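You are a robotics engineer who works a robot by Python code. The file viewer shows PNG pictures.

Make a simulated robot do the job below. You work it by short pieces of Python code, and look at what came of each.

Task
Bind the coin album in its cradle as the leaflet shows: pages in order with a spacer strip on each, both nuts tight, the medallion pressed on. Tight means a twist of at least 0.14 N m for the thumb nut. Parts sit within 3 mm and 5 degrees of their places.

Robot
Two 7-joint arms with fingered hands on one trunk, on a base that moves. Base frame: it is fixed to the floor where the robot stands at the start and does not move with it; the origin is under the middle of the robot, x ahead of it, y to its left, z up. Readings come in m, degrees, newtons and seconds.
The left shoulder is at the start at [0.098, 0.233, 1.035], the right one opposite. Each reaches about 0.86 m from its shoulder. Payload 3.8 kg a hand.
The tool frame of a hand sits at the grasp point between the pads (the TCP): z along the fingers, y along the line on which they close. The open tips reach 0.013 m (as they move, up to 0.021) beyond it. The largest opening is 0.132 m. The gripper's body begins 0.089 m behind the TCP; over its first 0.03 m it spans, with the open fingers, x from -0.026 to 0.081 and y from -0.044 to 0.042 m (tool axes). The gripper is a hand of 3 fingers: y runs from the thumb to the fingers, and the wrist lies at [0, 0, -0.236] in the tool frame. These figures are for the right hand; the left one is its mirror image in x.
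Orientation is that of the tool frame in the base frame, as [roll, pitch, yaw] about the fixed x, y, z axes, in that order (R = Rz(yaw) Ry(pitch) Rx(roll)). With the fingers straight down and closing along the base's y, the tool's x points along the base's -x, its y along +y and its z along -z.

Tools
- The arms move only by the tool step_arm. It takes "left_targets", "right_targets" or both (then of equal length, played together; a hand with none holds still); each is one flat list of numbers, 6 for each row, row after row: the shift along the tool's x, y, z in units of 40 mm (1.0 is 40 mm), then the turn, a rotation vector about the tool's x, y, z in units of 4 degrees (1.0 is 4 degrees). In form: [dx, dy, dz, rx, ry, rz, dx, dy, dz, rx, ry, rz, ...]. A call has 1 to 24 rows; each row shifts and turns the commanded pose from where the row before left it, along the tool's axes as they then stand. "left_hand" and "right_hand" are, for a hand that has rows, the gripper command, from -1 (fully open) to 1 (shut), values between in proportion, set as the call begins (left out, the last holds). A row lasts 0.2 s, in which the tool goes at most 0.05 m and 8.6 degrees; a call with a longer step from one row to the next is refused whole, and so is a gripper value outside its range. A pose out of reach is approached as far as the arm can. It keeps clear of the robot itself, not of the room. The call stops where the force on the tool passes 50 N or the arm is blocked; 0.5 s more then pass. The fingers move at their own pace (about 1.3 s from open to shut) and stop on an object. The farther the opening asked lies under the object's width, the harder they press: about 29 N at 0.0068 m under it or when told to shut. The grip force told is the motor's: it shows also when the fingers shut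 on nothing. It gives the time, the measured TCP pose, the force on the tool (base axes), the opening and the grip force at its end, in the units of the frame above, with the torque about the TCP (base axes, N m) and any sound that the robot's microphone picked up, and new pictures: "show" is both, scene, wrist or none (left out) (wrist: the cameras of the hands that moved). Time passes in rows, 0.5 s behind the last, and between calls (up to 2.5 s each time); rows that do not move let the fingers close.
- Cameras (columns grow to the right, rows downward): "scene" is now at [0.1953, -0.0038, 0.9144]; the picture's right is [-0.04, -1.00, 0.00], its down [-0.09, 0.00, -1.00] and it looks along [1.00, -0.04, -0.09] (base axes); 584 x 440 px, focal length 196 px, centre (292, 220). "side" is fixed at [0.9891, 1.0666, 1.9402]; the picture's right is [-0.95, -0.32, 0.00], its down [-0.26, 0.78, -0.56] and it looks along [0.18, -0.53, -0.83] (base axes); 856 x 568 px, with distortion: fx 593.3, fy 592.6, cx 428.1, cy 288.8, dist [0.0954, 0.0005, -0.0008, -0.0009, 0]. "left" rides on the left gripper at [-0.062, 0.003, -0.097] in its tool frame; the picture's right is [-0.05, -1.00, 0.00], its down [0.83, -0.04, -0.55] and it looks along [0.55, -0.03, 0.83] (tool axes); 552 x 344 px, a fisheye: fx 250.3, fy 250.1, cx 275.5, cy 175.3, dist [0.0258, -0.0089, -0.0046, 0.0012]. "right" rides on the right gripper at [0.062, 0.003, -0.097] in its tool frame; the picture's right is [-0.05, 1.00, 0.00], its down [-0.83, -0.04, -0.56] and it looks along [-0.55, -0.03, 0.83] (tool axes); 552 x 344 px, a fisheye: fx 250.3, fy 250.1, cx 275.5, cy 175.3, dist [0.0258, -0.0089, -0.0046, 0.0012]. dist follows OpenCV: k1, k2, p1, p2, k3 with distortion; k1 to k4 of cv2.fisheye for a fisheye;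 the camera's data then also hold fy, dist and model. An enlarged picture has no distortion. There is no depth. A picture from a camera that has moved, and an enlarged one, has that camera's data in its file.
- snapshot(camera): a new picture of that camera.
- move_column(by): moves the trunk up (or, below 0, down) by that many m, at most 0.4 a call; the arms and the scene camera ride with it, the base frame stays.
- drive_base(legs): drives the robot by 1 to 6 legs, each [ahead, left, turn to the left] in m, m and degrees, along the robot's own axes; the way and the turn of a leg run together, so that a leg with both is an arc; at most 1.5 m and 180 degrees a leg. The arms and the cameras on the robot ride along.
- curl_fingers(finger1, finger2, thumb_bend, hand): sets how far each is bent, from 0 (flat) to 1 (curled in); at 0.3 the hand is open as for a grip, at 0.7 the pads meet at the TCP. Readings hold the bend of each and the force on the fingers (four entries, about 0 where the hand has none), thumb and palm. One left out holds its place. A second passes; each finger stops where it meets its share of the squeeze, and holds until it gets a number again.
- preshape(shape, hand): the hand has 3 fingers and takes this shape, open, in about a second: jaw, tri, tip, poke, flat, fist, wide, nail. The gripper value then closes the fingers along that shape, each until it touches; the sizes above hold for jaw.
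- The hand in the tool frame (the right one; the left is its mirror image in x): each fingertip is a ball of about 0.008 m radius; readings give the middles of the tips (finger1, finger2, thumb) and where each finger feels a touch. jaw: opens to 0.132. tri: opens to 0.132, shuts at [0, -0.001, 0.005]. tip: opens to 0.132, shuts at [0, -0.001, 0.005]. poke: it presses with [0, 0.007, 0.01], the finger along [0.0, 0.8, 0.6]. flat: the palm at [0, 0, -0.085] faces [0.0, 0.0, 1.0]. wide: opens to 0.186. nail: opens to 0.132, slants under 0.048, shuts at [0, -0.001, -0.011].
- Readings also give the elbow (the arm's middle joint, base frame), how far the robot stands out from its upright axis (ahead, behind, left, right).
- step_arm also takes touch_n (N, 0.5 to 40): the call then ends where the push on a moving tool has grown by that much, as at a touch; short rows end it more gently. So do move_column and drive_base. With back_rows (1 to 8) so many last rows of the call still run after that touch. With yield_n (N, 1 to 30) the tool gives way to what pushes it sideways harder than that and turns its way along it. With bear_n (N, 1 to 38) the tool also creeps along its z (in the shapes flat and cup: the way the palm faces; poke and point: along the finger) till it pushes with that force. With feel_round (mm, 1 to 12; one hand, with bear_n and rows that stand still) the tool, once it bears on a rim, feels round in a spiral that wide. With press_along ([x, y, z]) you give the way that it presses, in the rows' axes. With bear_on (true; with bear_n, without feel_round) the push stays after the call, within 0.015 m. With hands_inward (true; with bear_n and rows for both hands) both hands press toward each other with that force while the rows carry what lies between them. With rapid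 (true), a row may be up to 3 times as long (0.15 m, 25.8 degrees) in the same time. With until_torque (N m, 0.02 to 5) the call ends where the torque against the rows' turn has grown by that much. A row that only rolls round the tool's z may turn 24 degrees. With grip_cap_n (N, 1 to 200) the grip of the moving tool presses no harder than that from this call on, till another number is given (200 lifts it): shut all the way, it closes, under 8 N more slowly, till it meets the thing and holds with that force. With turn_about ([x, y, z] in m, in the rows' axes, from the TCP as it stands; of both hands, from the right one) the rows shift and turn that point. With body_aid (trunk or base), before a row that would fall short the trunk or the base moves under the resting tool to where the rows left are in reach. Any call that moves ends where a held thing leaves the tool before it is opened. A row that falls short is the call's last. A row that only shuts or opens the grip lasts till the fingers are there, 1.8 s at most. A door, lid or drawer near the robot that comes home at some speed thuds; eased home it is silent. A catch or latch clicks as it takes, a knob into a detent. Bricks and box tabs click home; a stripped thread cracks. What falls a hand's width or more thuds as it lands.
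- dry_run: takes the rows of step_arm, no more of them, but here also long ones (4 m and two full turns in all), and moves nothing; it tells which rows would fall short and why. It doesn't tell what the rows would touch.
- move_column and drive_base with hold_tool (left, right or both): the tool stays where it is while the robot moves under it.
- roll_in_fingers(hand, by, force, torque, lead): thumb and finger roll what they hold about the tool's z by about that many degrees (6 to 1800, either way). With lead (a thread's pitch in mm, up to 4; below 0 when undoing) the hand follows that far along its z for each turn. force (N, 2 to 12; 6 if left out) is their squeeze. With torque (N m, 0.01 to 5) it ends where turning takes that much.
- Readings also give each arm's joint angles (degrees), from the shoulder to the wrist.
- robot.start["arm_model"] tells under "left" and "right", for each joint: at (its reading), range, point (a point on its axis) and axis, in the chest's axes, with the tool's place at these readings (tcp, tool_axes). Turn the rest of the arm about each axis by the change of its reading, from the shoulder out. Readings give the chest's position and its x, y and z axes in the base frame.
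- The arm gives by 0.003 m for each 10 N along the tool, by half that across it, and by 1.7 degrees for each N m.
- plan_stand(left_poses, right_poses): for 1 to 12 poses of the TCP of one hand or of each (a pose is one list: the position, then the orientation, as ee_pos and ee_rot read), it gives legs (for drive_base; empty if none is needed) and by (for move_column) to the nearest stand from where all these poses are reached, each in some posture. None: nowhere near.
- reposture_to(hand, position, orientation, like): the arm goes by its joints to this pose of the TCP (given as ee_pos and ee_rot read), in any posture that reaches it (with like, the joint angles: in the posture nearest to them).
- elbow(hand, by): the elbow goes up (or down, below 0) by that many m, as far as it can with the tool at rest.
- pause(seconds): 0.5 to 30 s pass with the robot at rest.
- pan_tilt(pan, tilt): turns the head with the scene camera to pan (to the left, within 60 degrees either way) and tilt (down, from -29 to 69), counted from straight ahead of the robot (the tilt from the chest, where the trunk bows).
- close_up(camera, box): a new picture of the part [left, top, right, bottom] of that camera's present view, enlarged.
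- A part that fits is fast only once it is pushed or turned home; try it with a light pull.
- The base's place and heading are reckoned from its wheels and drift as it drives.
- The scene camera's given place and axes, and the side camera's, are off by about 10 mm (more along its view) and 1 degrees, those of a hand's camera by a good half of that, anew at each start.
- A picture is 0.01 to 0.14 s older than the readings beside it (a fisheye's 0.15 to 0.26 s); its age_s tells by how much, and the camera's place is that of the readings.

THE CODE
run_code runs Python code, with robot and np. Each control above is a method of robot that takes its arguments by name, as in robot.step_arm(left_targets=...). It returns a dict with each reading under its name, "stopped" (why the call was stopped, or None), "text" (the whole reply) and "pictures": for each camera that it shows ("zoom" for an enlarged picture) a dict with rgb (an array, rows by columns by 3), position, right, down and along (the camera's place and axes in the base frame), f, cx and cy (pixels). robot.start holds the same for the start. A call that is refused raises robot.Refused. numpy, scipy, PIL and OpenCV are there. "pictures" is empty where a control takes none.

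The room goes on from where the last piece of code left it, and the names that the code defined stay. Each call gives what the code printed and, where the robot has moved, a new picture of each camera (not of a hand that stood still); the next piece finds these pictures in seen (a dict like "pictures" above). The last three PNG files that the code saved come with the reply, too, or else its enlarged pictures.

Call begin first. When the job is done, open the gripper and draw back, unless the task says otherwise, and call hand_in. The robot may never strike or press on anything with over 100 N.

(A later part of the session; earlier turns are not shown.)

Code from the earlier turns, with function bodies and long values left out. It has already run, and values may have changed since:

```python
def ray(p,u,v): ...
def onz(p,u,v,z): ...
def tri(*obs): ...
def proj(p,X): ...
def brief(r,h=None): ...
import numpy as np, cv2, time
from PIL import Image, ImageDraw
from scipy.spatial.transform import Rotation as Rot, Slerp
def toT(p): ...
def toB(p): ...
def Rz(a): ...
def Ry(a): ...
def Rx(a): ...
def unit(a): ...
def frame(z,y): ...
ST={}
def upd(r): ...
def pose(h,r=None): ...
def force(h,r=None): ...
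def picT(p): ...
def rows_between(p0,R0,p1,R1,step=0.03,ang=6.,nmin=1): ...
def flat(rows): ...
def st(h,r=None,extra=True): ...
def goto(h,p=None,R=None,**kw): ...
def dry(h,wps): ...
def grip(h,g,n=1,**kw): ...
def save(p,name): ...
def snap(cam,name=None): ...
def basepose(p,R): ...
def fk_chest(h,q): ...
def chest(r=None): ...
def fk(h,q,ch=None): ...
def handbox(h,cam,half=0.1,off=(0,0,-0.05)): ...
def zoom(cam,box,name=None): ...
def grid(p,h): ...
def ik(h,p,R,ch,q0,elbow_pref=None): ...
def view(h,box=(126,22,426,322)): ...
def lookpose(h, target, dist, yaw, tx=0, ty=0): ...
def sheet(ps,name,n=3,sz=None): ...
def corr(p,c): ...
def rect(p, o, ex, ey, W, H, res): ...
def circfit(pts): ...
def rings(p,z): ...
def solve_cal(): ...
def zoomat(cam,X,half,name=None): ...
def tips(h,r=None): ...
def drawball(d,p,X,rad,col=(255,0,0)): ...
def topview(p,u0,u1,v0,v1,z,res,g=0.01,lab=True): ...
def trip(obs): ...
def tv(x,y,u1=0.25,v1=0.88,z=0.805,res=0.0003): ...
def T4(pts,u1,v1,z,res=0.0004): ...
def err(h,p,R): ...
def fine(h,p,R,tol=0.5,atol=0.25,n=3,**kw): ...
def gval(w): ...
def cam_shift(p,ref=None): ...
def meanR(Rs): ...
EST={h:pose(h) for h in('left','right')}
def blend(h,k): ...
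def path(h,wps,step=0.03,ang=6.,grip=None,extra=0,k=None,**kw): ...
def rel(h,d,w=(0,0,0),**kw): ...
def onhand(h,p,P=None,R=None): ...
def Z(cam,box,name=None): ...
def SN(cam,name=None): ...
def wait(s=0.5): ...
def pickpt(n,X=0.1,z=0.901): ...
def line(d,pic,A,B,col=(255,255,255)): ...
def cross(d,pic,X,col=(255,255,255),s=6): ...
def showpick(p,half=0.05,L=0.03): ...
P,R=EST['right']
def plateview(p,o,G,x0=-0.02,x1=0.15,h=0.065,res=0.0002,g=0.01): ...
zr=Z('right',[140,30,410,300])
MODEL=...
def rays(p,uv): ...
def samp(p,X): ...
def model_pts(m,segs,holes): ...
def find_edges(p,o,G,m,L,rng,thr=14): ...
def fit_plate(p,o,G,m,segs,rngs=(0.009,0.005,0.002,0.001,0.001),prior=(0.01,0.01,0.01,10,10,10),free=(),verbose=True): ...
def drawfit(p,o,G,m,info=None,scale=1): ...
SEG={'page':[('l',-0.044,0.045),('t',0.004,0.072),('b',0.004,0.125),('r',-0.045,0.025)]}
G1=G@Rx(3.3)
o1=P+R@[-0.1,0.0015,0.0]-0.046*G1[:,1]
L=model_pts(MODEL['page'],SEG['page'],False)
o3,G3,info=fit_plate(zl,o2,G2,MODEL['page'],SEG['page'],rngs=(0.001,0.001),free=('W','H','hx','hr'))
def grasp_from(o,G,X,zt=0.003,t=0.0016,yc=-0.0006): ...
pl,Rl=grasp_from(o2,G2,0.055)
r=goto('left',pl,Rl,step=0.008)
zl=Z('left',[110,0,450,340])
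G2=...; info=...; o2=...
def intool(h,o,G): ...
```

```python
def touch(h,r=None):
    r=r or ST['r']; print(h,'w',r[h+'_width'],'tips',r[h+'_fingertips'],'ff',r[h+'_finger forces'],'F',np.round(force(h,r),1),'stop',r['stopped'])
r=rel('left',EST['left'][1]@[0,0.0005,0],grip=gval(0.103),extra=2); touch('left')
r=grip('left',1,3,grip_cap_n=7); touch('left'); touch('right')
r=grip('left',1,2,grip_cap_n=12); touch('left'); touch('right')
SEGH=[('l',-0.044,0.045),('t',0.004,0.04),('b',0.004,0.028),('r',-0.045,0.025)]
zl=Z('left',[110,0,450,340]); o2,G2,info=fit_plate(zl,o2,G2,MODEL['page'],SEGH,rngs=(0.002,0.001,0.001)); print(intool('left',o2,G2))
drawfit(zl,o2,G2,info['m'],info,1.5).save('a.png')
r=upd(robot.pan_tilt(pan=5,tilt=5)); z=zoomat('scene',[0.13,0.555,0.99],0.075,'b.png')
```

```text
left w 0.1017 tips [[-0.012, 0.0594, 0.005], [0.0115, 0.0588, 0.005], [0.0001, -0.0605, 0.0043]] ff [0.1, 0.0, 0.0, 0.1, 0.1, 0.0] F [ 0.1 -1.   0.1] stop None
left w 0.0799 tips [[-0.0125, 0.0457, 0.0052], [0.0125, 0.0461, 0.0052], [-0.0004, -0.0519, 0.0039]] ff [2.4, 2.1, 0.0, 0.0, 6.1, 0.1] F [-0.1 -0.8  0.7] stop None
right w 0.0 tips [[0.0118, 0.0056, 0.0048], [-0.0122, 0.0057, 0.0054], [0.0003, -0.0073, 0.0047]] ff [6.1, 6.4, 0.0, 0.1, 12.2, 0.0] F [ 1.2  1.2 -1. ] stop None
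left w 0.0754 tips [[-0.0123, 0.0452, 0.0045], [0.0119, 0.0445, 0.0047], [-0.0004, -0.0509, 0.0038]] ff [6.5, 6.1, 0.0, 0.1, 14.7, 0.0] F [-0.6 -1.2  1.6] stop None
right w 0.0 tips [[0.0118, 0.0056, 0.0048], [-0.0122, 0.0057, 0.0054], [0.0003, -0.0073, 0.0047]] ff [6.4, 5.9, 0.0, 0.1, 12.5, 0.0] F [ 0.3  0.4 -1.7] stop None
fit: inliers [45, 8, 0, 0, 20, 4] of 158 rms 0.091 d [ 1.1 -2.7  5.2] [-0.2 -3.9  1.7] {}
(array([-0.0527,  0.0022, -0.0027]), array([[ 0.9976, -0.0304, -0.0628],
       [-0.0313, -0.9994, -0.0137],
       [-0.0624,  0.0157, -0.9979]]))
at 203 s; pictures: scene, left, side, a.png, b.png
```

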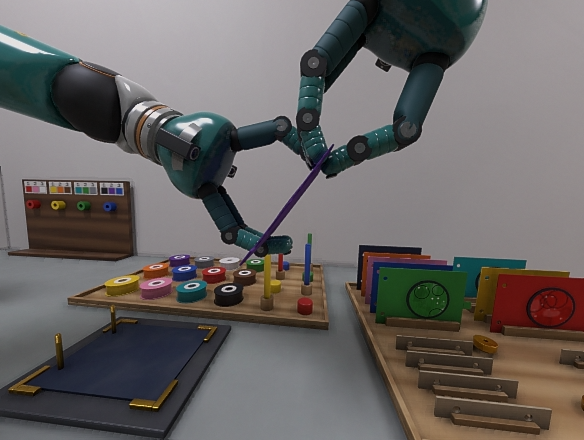

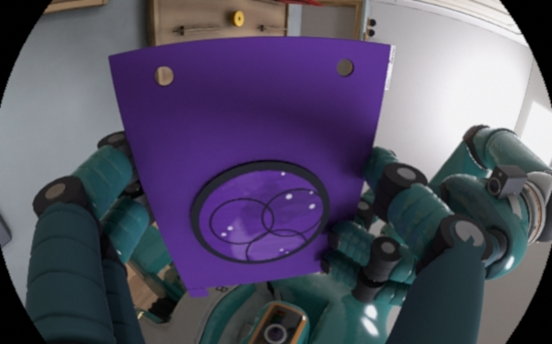

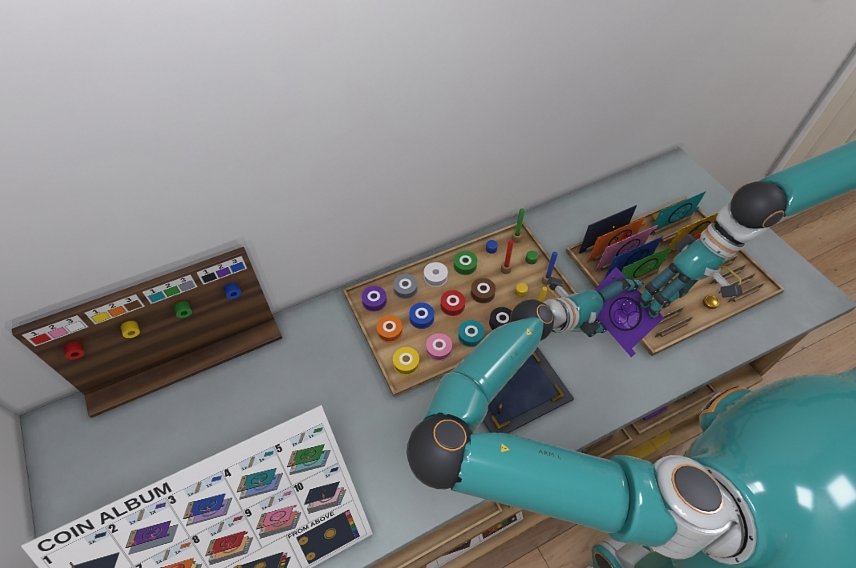

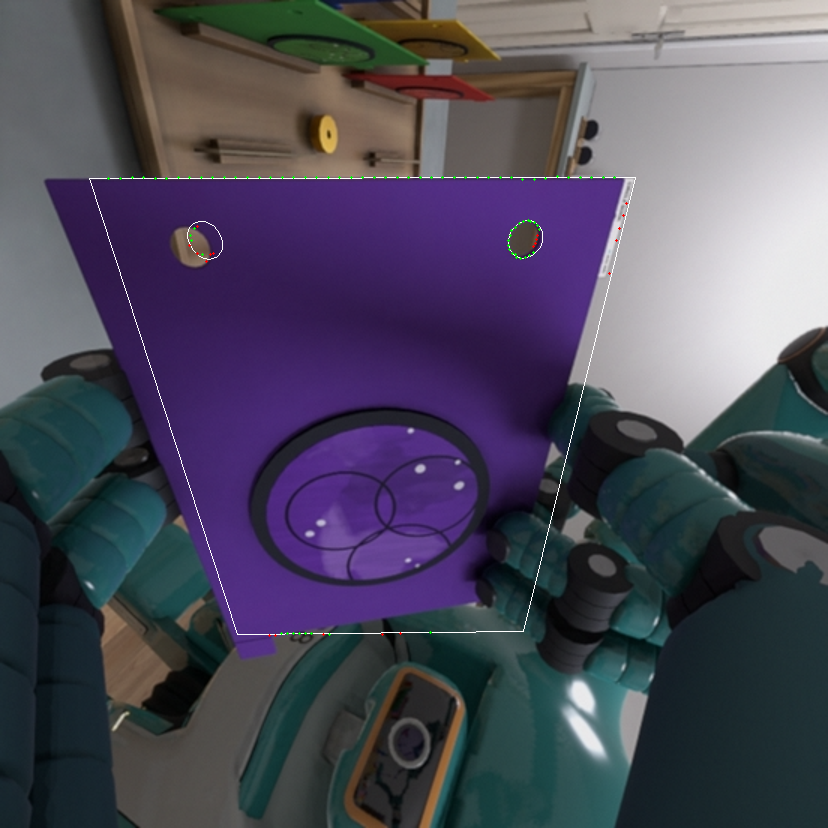

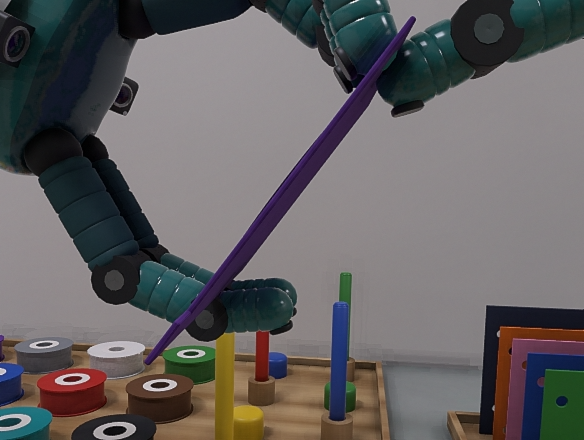

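```python
touch('left'); print(ST['r']['text'])
r=grip('left',gval(0.118),3); touch('left'); touch('right')
o2,G2=EST['left'][0]+EST['left'][1]@np.array([-0.0539,0.0001,0.0025]),EST['left'][1]@np.diag([1.,-1,-1])
zl=Z('left',[110,0,450,340]); o2,G2,info=fit_plate(zl,o2,G2,MODEL['page'],SEGH,rngs=(0.012,0.008,0.004,0.002,0.001,0.001)); print(intool('left',o2,G2))
drawfit(zl,o2,G2,info['m'],info,1.5).save('a.png')
z=zoomat('scene',[0.13,0.555,0.99],0.075,'b.png')
```

```text
left w 0.0754 tips [[-0.0123, 0.0452, 0.0045], [0.0119, 0.0445, 0.0047], [-0.0004, -0.0509, 0.0038]] ff [6.5, 6.1, 0.0, 0.0, 14.9, 0.0] F [ 0.1 -1.2  0.8] stop None
clock: 203.3
left_ee_pos: [0.8192, 0.3717, 0.999]
left_ee_rot: [-115.2, 0.2, 134.5]
left_contact_force: [-0.8, -0.9, 0.8]
left_wrist_torque: [0.01, 0.02, 0.01]
left_width: 0.0754
left_finger_force: 11.9
left_shape: jaw
left_bend: [0.48, 0.48, 0.45]
left_finger forces: [6.5, 6.1, 0.0, 0.0, 14.9, 0.0]
left_fingertips: [[-0.0123, 0.0452, 0.0045], [0.0119, 0.0445, 0.0047], [-0.0004, -0.0509, 0.0038]]
left_touch: [[-0.0123, 0.0497, -0.0148], [0.0111, 0.0487, -0.0152], [0.0004, -0.0458, 0.0023]]
left_joint angles: [108.7, 82.7, -88.4, 125.8, -24.0, 24.9, -70.6]
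left_elbow: [1.0485, 0.8004, 1.1741]
right_ee_pos: [0.7693, 0.3904, 1.0391]
right_ee_rot: [150.2, 0.1, 135.0]
right_contact_force: [0.1, 1.4, -1.9]
right_wrist_torque: [0.08, -0.03, 0.02]
right_width: 0.0
right_finger_force: 14.2
right_shape: jaw
right_bend: [0.71, 0.71, 0.7]
right_finger forces: [6.4, 5.9, 0.0, 0.0, 12.4, 0.0]
right_fingertips: [[0.0118, 0.0056, 0.0048], [-0.0122, 0.0057, 0.0054], [0.0003, -0.0073, 0.0047]]
right_touch: [[0.0112, 0.0003, 0.0051], [-0.0126, 0.001, 0.005], [-0.0002, -0.0008, 0.0031]]
right_joint angles: [137.2, 68.8, -87.8, 126.5, 121.1, -52.5, -7.9]
right_elbow: [0.4382, 0.1422, 1.2704]
trunk travel left (down, up): [-0.404, 0.078]
robot x, y, heading: [0.5096, 0.6497, -44.9]
stands out: [0.501, 0.28, 0.56, 0.475]
chest position: [0.535, 0.6238, 1.1064]
chest axes: [[0.6484, -0.6506, -0.3954], [0.7083, 0.7059, 0.0], [0.2791, -0.2801, 0.9185]]
head pan, tilt: [5.0, 4.9]
left w 0.1167 tips [[-0.0117, 0.0671, 0.0049], [0.012, 0.0675, 0.0049], [-0.0004, -0.0695, 0.003]] ff [0.0, 0.0, 0.0, 0.0, 0.1, 0.0] F [-0.1  0.2 -0.2] stop None
right w 0.0 tips [[0.0118, 0.0056, 0.0048], [-0.0122, 0.0057, 0.0054], [0.0003, -0.0073, 0.0047]] ff [6.0, 5.8, 0.0, 0.0, 12.0, 0.1] F [-0.6 -0.1 -0.9] stop None
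fit: inliers [45, 20, 18, 12, 22, 23] of 158 rms 0.119 d [-0.3  1.2  3.1] [-3.2  0.2 -0.3] {}
(array([-0.0542, -0.0011, -0.0006]), array([[ 1.    ,  0.0058,  0.0044],
       [ 0.0061, -0.9984, -0.0559],
       [ 0.004 ,  0.0559, -0.9984]]))
at 205 s; pictures: scene, left, side, a.png, b.png
```

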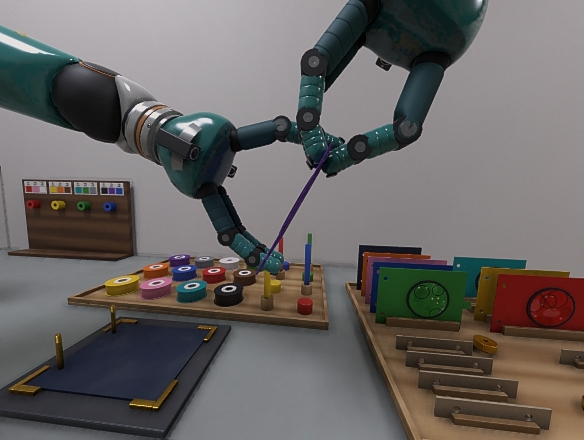

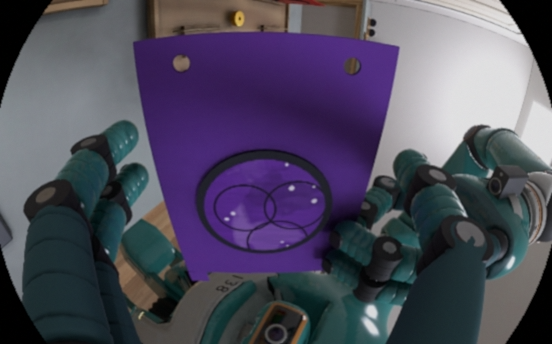

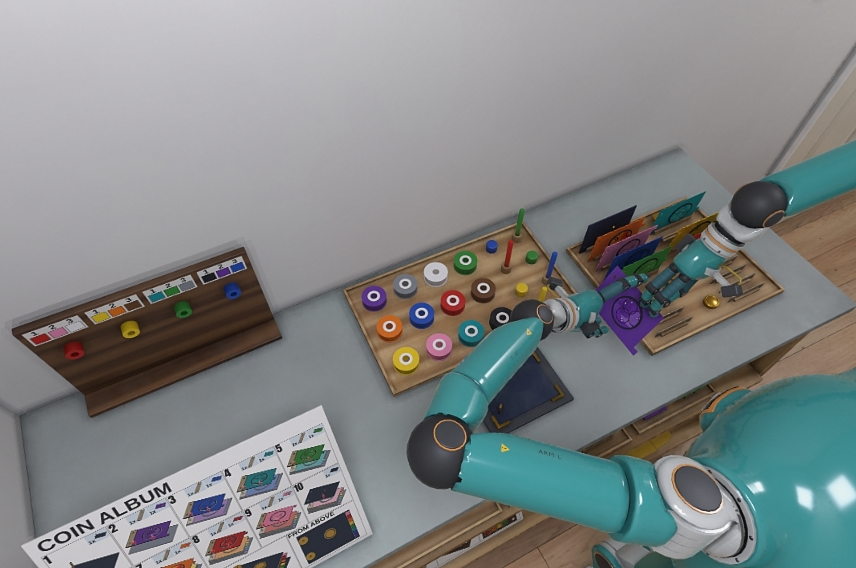

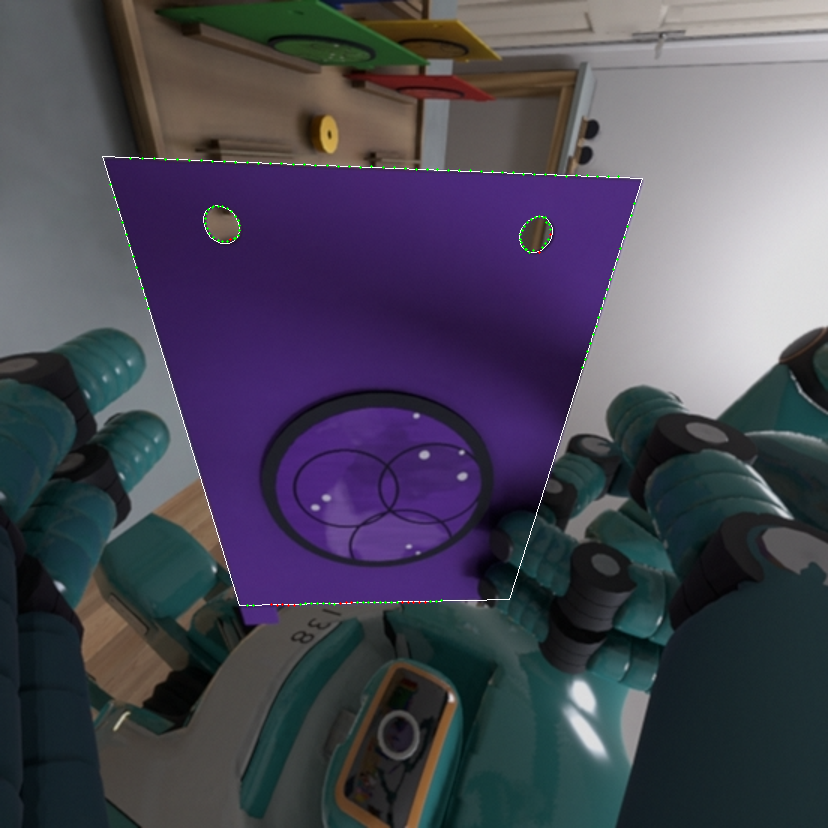

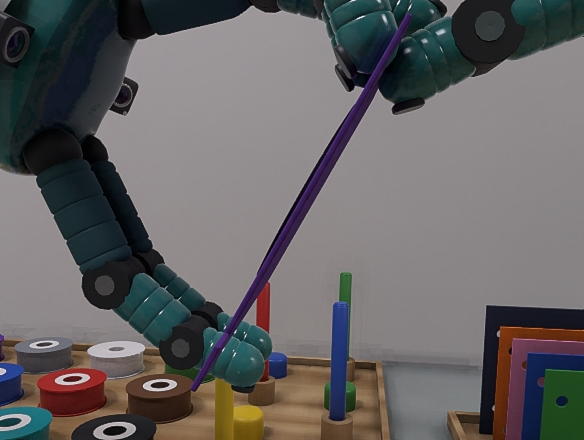

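```python
def touch(h,r=None):
    r=r or ST['r']; print(h,'w',r[h+'_width'],'g',r[h+'_finger_force'],'tips',r[h+'_fingertips'],'ff',r[h+'_finger forces'],'touch',r.get(h+'_touch'),'F',np.round(force(h,r),1),'stop',r['stopped'])
def refit(o,G,kind='page',segs=None,rngs=(0.004,0.002,0.001,0.001),box=(110,0,450,340),name=None,**kw):
    zl=Z('left',box); o,G,info=fit_plate(zl,o,G,MODEL[kind],segs or SEGH,rngs=rngs,**kw)
    a,B=intool('left',o,G); m=MODEL[kind]; X=-a[0]
    print('  in tool: o',np.round(a*1000,1),'finger edge',np.round((a+B@[X,-m['H']/2,-m['t']/2])*1000,1),'thumb edge',np.round((a+B@[X,m['H']/2,-m['t']/2])*1000,1),'rot',np.round(np.degrees(Rot.from_matrix(B@np.diag([1.,-1,-1])).as_rotvec()),1))
    if name: drawfit(zl,o,G,m,info,1.5).save(name)
    return o,G
pl,Rl=grasp_from(o2,G2,0.055,zt=0.0048); r=goto('left',pl,Rl,step=0.005)
o2,G2=refit(o2,G2)
for w in(0.103,0.099,0.0955,0.092):
    r=grip('left',gval(w),3,grip_cap_n=10); touch('left'); o2,G2=refit(o2,G2,name='a.png')
z=zoomat('scene',[0.13,0.555,0.99],0.075,'b.png')
```

```text
fit: inliers [43, 20, 15, 12, 22, 22] of 158 rms 0.112 d [ 0.4 -0.1  1.1] [-0.7  0.1 -0. ] {}
  in tool: o [-54.3  -0.4   2.9] finger edge [-0.  47.4  3.2] thumb edge [  0.  -48.3   4.3] rot [-0.7 -0.1  0. ]
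left w 0.1028 g 0.1 tips [[-0.0114, 0.0586, 0.0042], [0.0115, 0.0592, 0.0048], [0.0003, -0.0594, 0.0042]] ff [0.0, 0.0, 0.0, 0.0, 0.0, 0.0] touch None F [-0.4 -0.1 -0.8] stop None
fit: inliers [43, 24, 18, 12, 24, 24] of 158 rms 0.114 d [ 0.1 -0.3 -0.6] [ 1.3 -0.   0.1] {}
  in tool: o [-54.2  -0.1   3.5] finger edge [ 0.1 47.6  4.9] thumb edge [ -0.1 -48.1   3.8] rot [ 0.7 -0.1 -0.1]
left w 0.0979 g 0.0 tips [[-0.0122, 0.0567, 0.0063], [0.0115, 0.0575, 0.0043], [0.0005, -0.0594, 0.0055]] ff [0.0, 0.0, 0.0, 0.1, 0.0, 0.0] touch None F [-0.2  0.6  0.2] stop None
fit: inliers [42, 17, 18, 12, 24, 22] of 158 rms 0.108 d [-0.2  0.9  0.1] [-0.4 -0.1 -0.4] {}
  in tool: o [-54.4  -1.    3.5] finger edge [-0.2 47.1  4.4] thumb edge [  0.2 -48.6   4. ] rot [0.2 0.1 0.3]
left w 0.0937 g 2.6 tips [[-0.0128, 0.0546, 0.0062], [0.0117, 0.0553, 0.0044], [-0.0001, -0.0553, 0.005]] ff [1.9, 1.9, 0.0, 0.0, 3.5, 0.1] touch [[-0.0125, 0.0492, 0.004], [0.0117, 0.0491, 0.0043], [0.0001, -0.0466, 0.0047]] F [0.9 0.9 0.3] stop None
fit: inliers [43, 24, 18, 12, 24, 21] of 158 rms 0.098 d [ 0.2 -0.9  0.4] [-0.1  0.2  0.4] {}
  in tool: o [-54.2  -0.1   3.1] finger edge [ 0.1 47.6  4.2] thumb edge [ -0.1 -48.1   3.9] rot [ 0.2 -0.1 -0.1]
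left w 0.0919 g 2.7 tips [[-0.0123, 0.0549, 0.005], [0.0117, 0.0553, 0.0044], [-0.0001, -0.0541, 0.0044]] ff [2.1, 2.5, 0.1, 0.1, 4.9, 0.0] touch [[-0.0119, 0.049, 0.0019], [0.012, 0.0486, 0.0029], [0.0, -0.0472, 0.0046]] F [-0.1 -0.7 -1. ] stop None
fit: inliers [43, 21, 18, 12, 23, 24] of 158 rms 0.114 d [0.  0.2 1.4] [-0.9  0.2 -0. ] {}
  in tool: o [-54.2  -0.3   1.7] finger edge [ 0.1 47.5  2.4] thumb edge [ -0.1 -48.2   3.5] rot [-0.7 -0.4 -0.1]
at 210 s; pictures: scene, left, side, a.png, b.png
```

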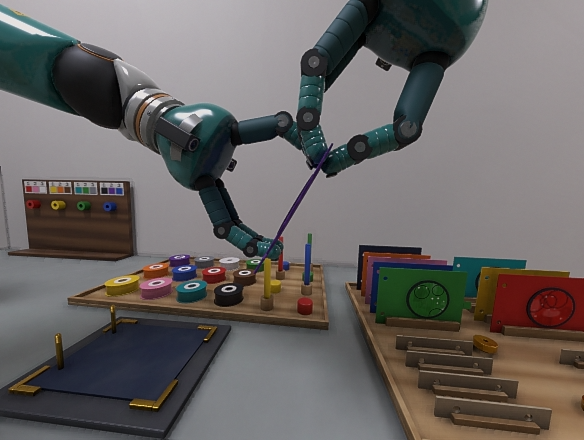

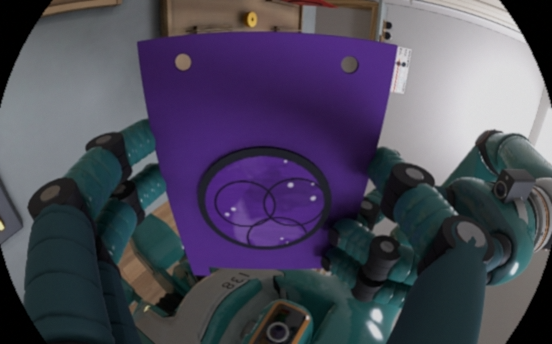

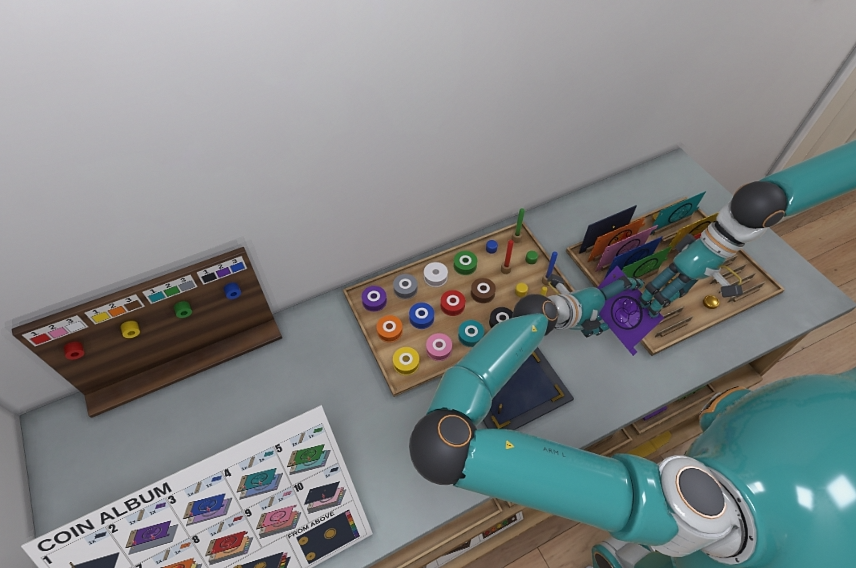

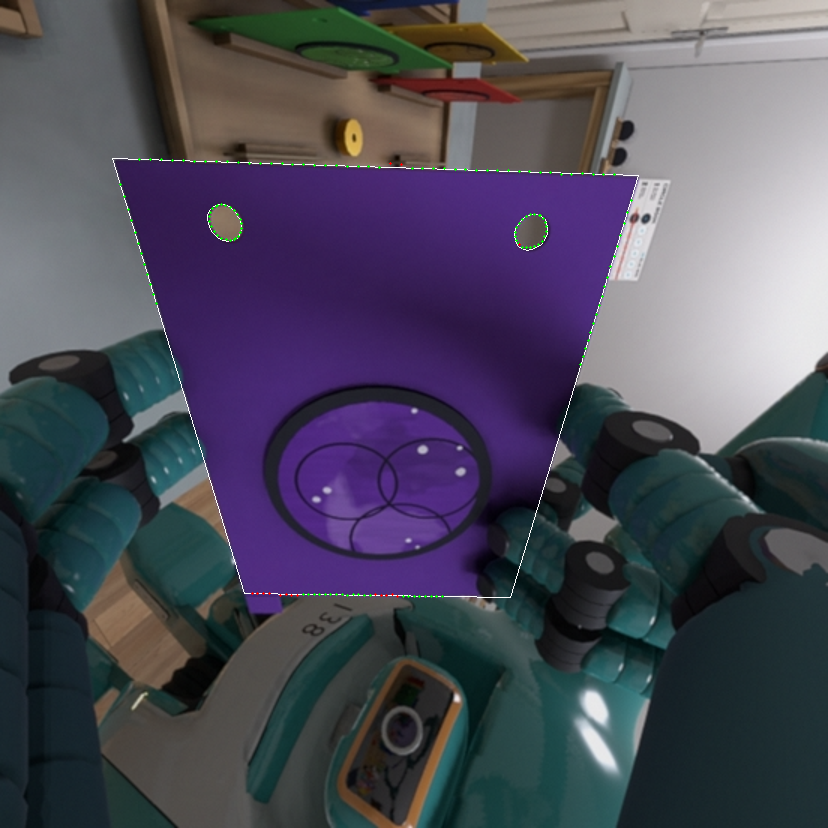

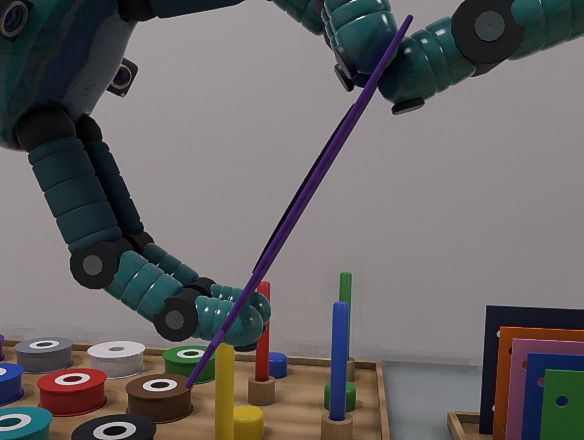

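```python
for i in range(4):
    r=wait(2); touch('left'); o2,G2=refit(o2,G2,name='a.png',rngs=(0.006,0.003,0.002,0.001,0.001))
```

```text
left w 0.0893 g 1.5 tips [[-0.0124, 0.0537, 0.005], [0.0124, 0.0528, 0.0047], [-0.0004, -0.053, 0.0044]] ff [0.4, 0.3, 0.0, 0.0, 1.3, 0.0] touch [[-0.0117, 0.0497, -0.0075], None, [0.0006, -0.0457, 0.0036]] F [ 0.  -0.3  0.3] stop None
fit: inliers [45, 22, 18, 12, 21, 24] of 158 rms 0.099 d [ 1.1 -2.7  4.9] [-5.5  0.6  1.3] {}
  in tool: o [-53.    2.4  -3.2] finger edge [ 1.2 48.8 -6.5] thumb edge [ -1.2 -46.4   3.6] rot [-6.1 -1.  -1.4]
left w 0.0909 g 0.8 tips [[-0.0124, 0.0537, 0.005], [0.0113, 0.0541, 0.0051], [0.0003, -0.0544, 0.0041]] ff [0.4, 0.2, 0.1, 0.0, 1.0, 0.0] touch [None, [0.0104, 0.0496, -0.0055], [-0.0001, -0.0456, 0.0028]] F [-0.6 -1.5  0.4] stop None
fit: inliers [45, 25, 18, 12, 22, 24] of 158 rms 0.107 d [ 0.   0.3 -0.3] [0.9 0.3 0.1] {}
  in tool: o [-53.    2.1  -2.9] finger edge [ 1.2 48.5 -5.2] thumb edge [ -1.3 -46.7   3.4] rot [-5.2 -1.3 -1.5]
left w 0.0913 g 0.0 tips [[-0.0124, 0.0537, 0.005], [0.0113, 0.0541, 0.0051], [0.0003, -0.0544, 0.0041]] ff [0.4, 0.3, 0.0, 0.0, 1.1, 0.1] touch [None, None, [-0.0003, -0.0454, 0.0039]] F [ 0.1 -0.5  1. ] stop None
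fit: inliers [45, 25, 18, 12, 23, 24] of 158 rms 0.105 d [0.  0.  0.1] [-0.   0.1 -0. ] {}
  in tool: o [-53.    2.1  -3. ] finger edge [ 1.2 48.5 -5.3] thumb edge [ -1.3 -46.8   3.3] rot [-5.2 -1.3 -1.5]
left w 0.0913 g 0.6 tips [[-0.0124, 0.0537, 0.005], [0.0113, 0.0541, 0.0051], [0.0003, -0.0544, 0.0041]] ff [0.4, 0.3, 0.1, 0.0, 1.0, 0.1] touch [None, [0.011, 0.0501, -0.0044], [0.0002, -0.0462, 0.0017]] F [-0.6  0.3 -0.3] stop None
fit: inliers [45, 19, 18, 12, 23, 24] of 158 rms 0.101 d [ 0.1 -0.2  0.5] [0.1 0.3 0.1] {}
  in tool: o [-53.    2.2  -3.5] finger edge [ 1.3 48.5 -5.4] thumb edge [ -1.4 -46.7   3.1] rot [-5.1 -1.7 -1.6]
at 218 s; pictures: scene, side, a.png
```

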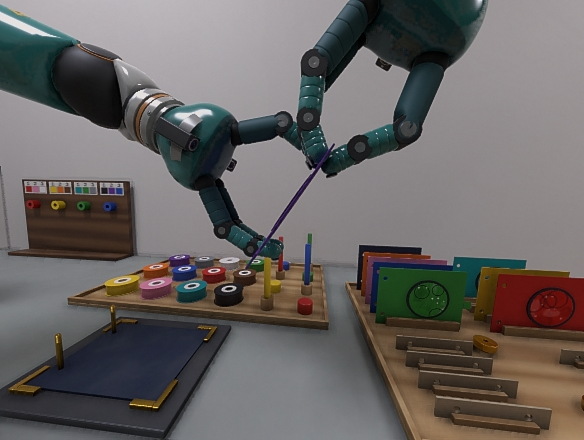

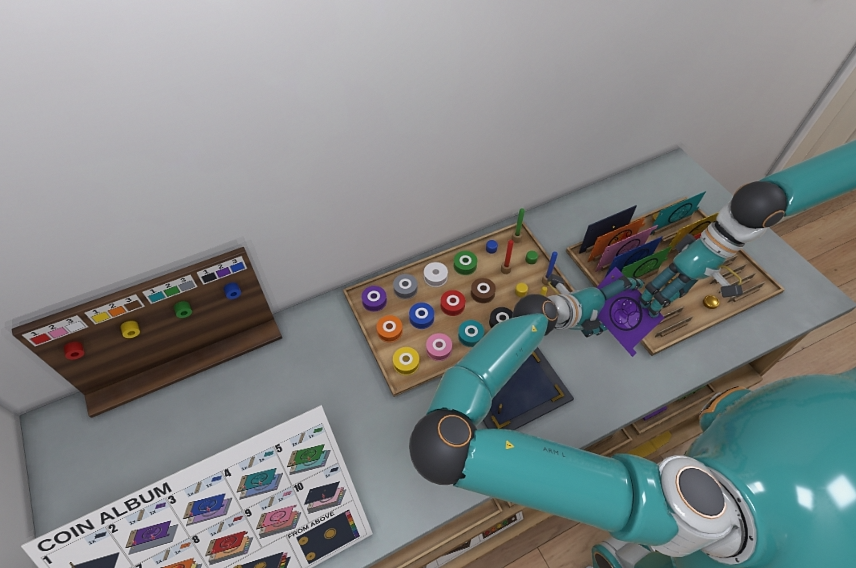

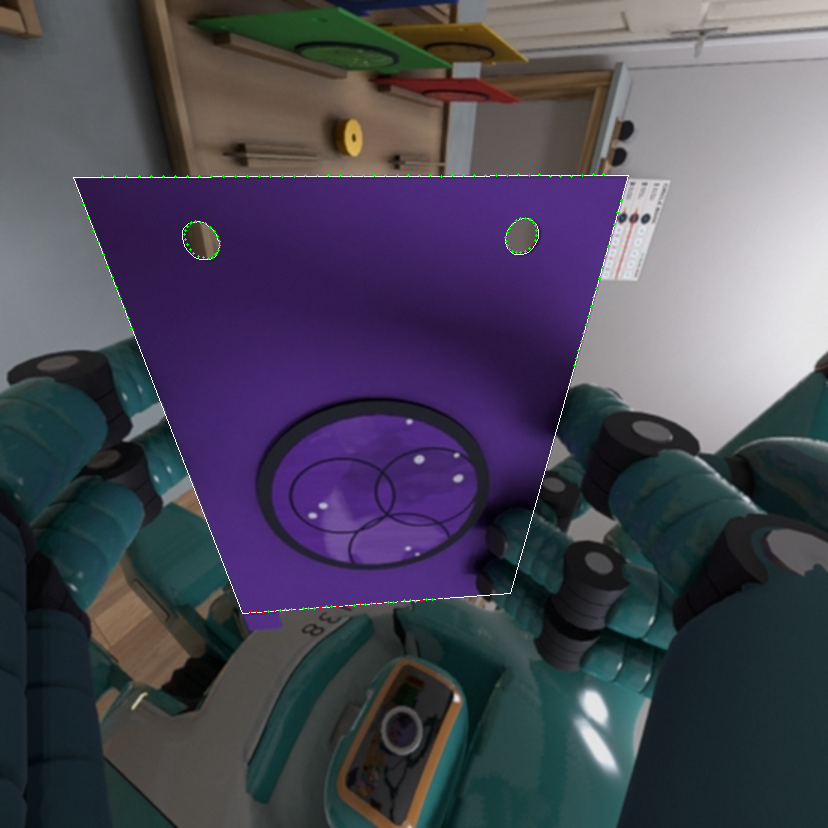

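```python
r=grip('left',gval(0.118),3)
for i in range(3):
    o2,G2=refit(o2,G2,rngs=(0.008,0.004,0.002,0.001,0.001)); P,R=EST['right']; print(ST['r']['clock'],'pinch in plate frame',G2.T@(P+R@[0,0,0.005]-o2)); r=wait(8)
touch('right')
```

```text
fit: inliers [44, 8, 18, 12, 3, 2] of 158 rms 0.097 d [-0.1  4.1 -5.5] [-1.  -1.6 -0.7] {}
  in tool: o [-53.4  -1.3   2.3] finger edge [ 0.8 45.4 -1.9] thumb edge [ -0.8 -49.7   8.3] rot [-6.1 -0.  -1. ]
220.2 pinch in plate frame [0.1004 0.0392 0.0029]
fit: inliers [45, 8, 18, 12, 4, 3] of 158 rms 0.116 d [ 0.1 -0.6 -0.4] [ 0.6 -0.2  0.2] {}
  in tool: o [-53.2  -0.7   2.6] finger edge [ 1.  45.8 -1.3] thumb edge [ -1.  -49.4   7.9] rot [-5.5  0.2 -1.2]
228.2 pinch in plate frame [0.1005 0.0394 0.0025]
fit: inliers [44, 19, 17, 12, 24, 20] of 158 rms 0.094 d [-0.7 -1.  -1.6] [ 6.4  0.2 -0.6] {}
  in tool: o [-53.9   0.5   4.1] finger edge [ 0.5 47.8  5.7] thumb edge [ -0.5 -47.9   4.2] rot [ 0.9 -0.1 -0.6]
236.2 pinch in plate frame [ 0.1007  0.0418 -0.0002]
right w 0.0 g 14.0 tips [[0.0118, 0.0056, 0.0048], [-0.0125, 0.0062, 0.0054], [0.0003, -0.0073, 0.0047]] ff [6.0, 6.4, 0.0, 0.0, 12.5, 0.1] touch [[0.0112, 0.0014, 0.0056], [-0.0114, 0.0006, 0.005], [0.0005, -0.0007, 0.0042]] F [0.3 0.7 0. ] stop None
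at 244 s; pictures: scene, left, side, 319_zoom.png, 321_zoom.png, 323_zoom.png
```

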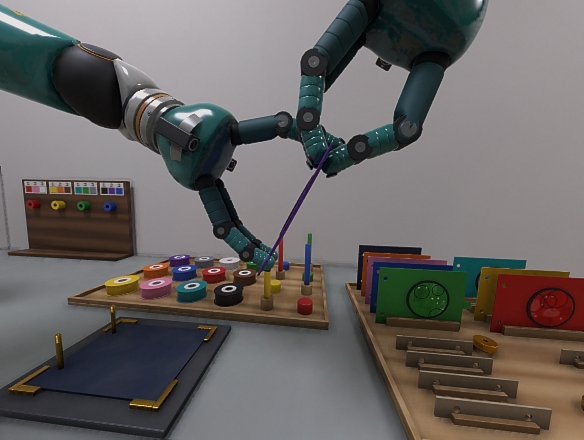

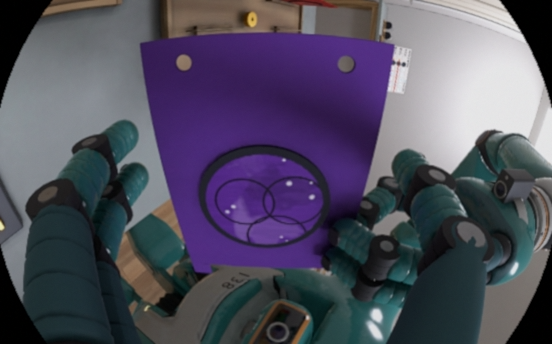

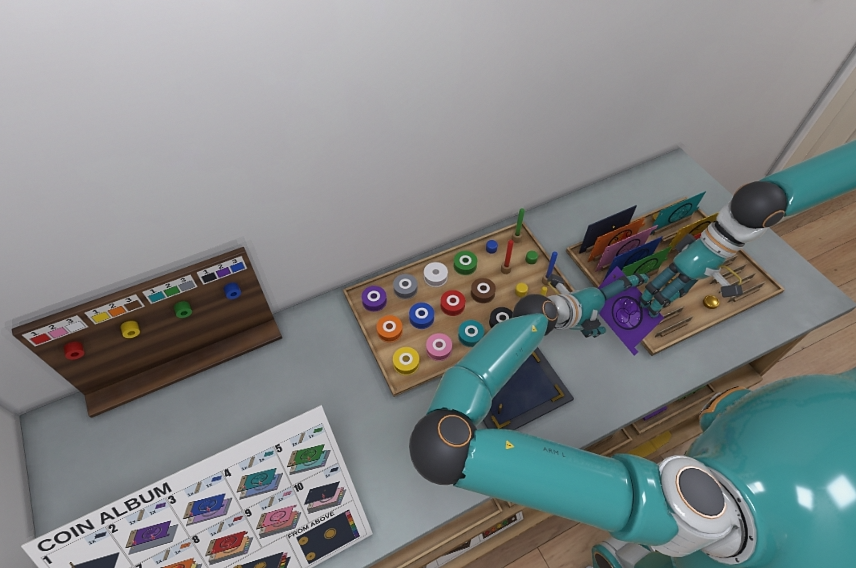

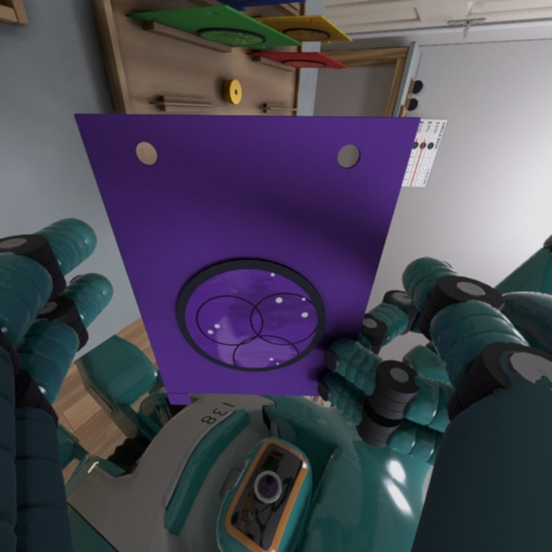

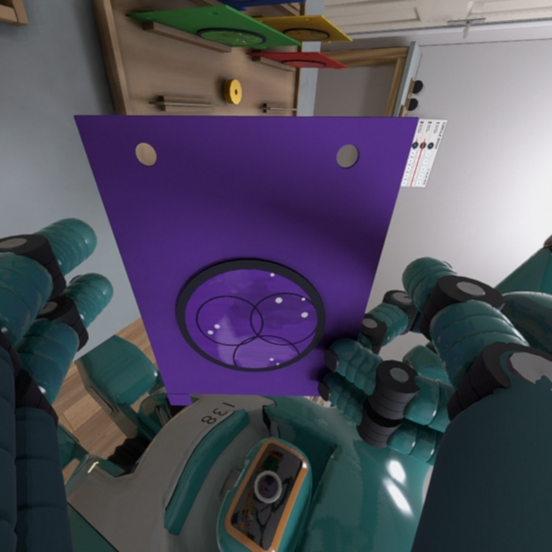

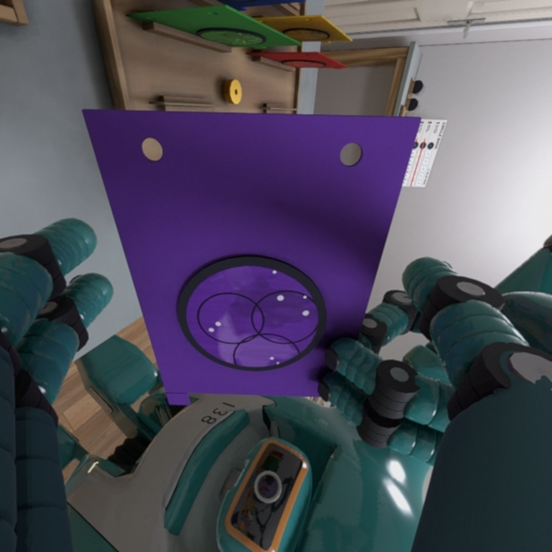

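```python
def quickfit(o,G,kind='page',segs=None):
    zl=Z('left',(110,0,450,340)); o,G,info=fit_plate(zl,o,G,MODEL[kind],segs or SEGH,rngs=(0.007,0.005,0.003,0.002,0.001,0.001),verbose=False)
    a,B=intool('left',o,G); m=MODEL[kind]; X=-a[0]
    return o,G,np.round([(a+B@[X,-m['H']/2,-m['t']/2])[2]*1000,(a+B@[X,m['H']/2,-m['t']/2])[2]*1000,a[0]*1000,a[1]*1000,info['inl'].sum()],1)
for cap in(14,7,4):
    r=grip('right',1,1,grip_cap_n=cap); touch('right')
    for i in range(5):
        r=wait(0.5); _,_,q=quickfit(o2,G2); print(cap,q,r['right_finger forces'])
r=grip('right',1,1,grip_cap_n=7)
Image.new('RGB',(8,8)).save('a.png')
```

```text
right w 0.0 g 13.8 tips [[0.0118, 0.0056, 0.0048], [-0.0125, 0.0062, 0.0054], [0.0003, -0.0073, 0.0047]] ff [6.0, 6.4, 0.1, 0.0, 12.5, 0.0] touch [[0.0114, 0.0015, 0.0048], [-0.0116, 0.0013, 0.0057], [0.0005, -0.0017, 0.0033]] F [ 0.1 -0.1  0.1] stop None
14 [  5.6   4.2 -53.8   0.6 137. ] [5.9, 6.4, 0.0, 0.0, 12.4, 0.1]
14 [  5.6   4.3 -53.8   0.6 136. ] [6.1, 6.4, 0.0, 0.1, 12.3, 0.0]
14 [  5.5   4.2 -53.8   0.5 133. ] [6.3, 6.6, 0.0, 0.0, 13.0, 0.0]
14 [  6.5   3.6 -53.9   0.1 137. ] [6.4, 6.5, 0.1, 0.0, 13.0, 0.0]
14 [  6.6   3.5 -53.9   0.2 141. ] [6.4, 6.5, 0.0, 0.1, 13.0, 0.1]
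right w 0.0 g 7.9 tips [[0.0123, 0.0063, 0.0051], [-0.0122, 0.0067, 0.0058], [0.0003, -0.0073, 0.0047]] ff [4.8, 4.7, 0.0, 0.1, 9.5, 0.1] touch [[0.0112, 0.0014, 0.0057], [-0.0114, 0.0013, 0.006], [-0.0003, 0.0, 0.0039]] F [ 0.2 -0.4 -0.3] stop None
7 [  7.9   3.1 -53.    2.7 139. ] [3.3, 3.2, 0.0, 0.1, 6.6, 0.0]
7 [ 11.9   3.7 -53.6   1.2 139. ] [3.2, 3.1, 0.0, 0.0, 6.4, 0.0]
7 [ 12.3   3.5 -53.6   1.2 142. ] [3.2, 3.1, 0.0, 0.1, 6.4, 0.1]
7 [ 12.2   3.5 -53.6   1.2 139. ] [3.1, 3.1, 0.0, 0.0, 6.4, 0.1]
7 [ 12.2   3.7 -53.6   1.2 137. ] [3.1, 3.1, 0.0, 0.0, 6.5, 0.1]
right w 0.0 g 4.7 tips [[0.0123, 0.0063, 0.0051], [-0.0122, 0.0067, 0.0058], [0.0006, -0.0083, 0.0038]] ff [2.6, 2.4, 0.0, 0.1, 4.9, 0.1] touch [[0.0116, 0.0011, 0.0036], [-0.0114, 0.0011, 0.0041], [0.0001, -0.0012, 0.0046]] F [ 0.6 -0.1  0. ] stop None
4 [ 11.6   3.9 -53.4   1.7 139. ] [1.9, 1.7, 0.0, 0.0, 3.7, 0.0]
4 [ 11.6   3.7 -53.3   2.3 137. ] [1.8, 1.7, 0.0, 0.0, 3.7, 0.0]
4 [ 12.    3.6 -53.3   2.3 140. ] [1.9, 1.7, 0.0, 0.1, 3.8, 0.1]
4 [ 12.    3.5 -53.3   2.3 139. ] [1.8, 1.7, 0.0, 0.1, 3.7, 0.0]
4 [ 12.    3.6 -53.2   2.3 139. ] [1.9, 1.7, 0.0, 0.1, 3.7, 0.0]
at 254 s; pictures: scene, side, a.png
```

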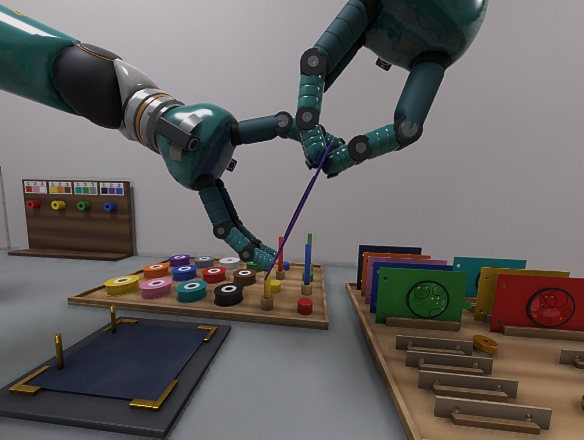

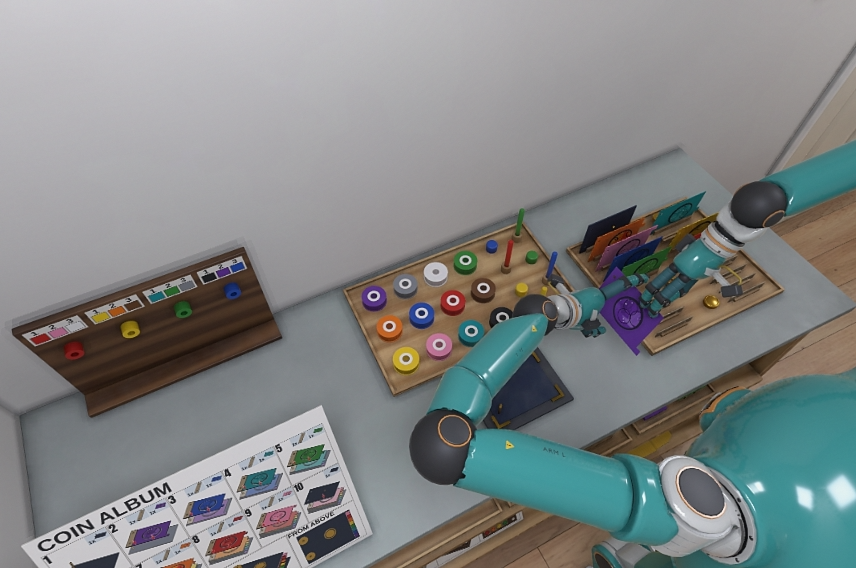

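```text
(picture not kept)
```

```python
r=grip('right',1,2,grip_cap_n=14); r=wait(1)
o2,G2,q=quickfit(o2,G2); print(q)
for i in range(2):
    pl,Rl=grasp_from(o2,G2,0.055,zt=0.0045,yc=-0.0003); r=goto('left',pl,Rl,step=0.005,grip=gval(0.104),k=0); o2,G2,q=quickfit(o2,G2); print(q)
r=grip('left',gval(0.0955),2,grip_cap_n=10); touch('left'); o2,G2,q=quickfit(o2,G2); print(q)
```

```text
[ 10.6   3.5 -53.    2.3 142. ]
[  5.7   5.2 -54.8  -0.6 140. ]
[  3.7   4.1 -55.6  -0.9 136. ]
left w 0.0922 g 2.5 tips [[-0.0121, 0.0531, 0.0053], [0.0121, 0.0539, 0.0064], [-0.0002, -0.0553, 0.0046]] ff [2.0, 1.0, 0.1, 0.0, 3.1, 0.0] touch [[-0.0105, 0.0483, 0.0009], [0.0113, 0.0489, 0.0003], [0.0008, -0.0481, 0.0033]] F [-0.1 -0.4 -0.4] stop None
[  0.8   4.1 -55.6  -1.3 144. ]
at 258 s; pictures: scene, left, side, 365_zoom.png, 367_zoom.png, 369_zoom.png
```

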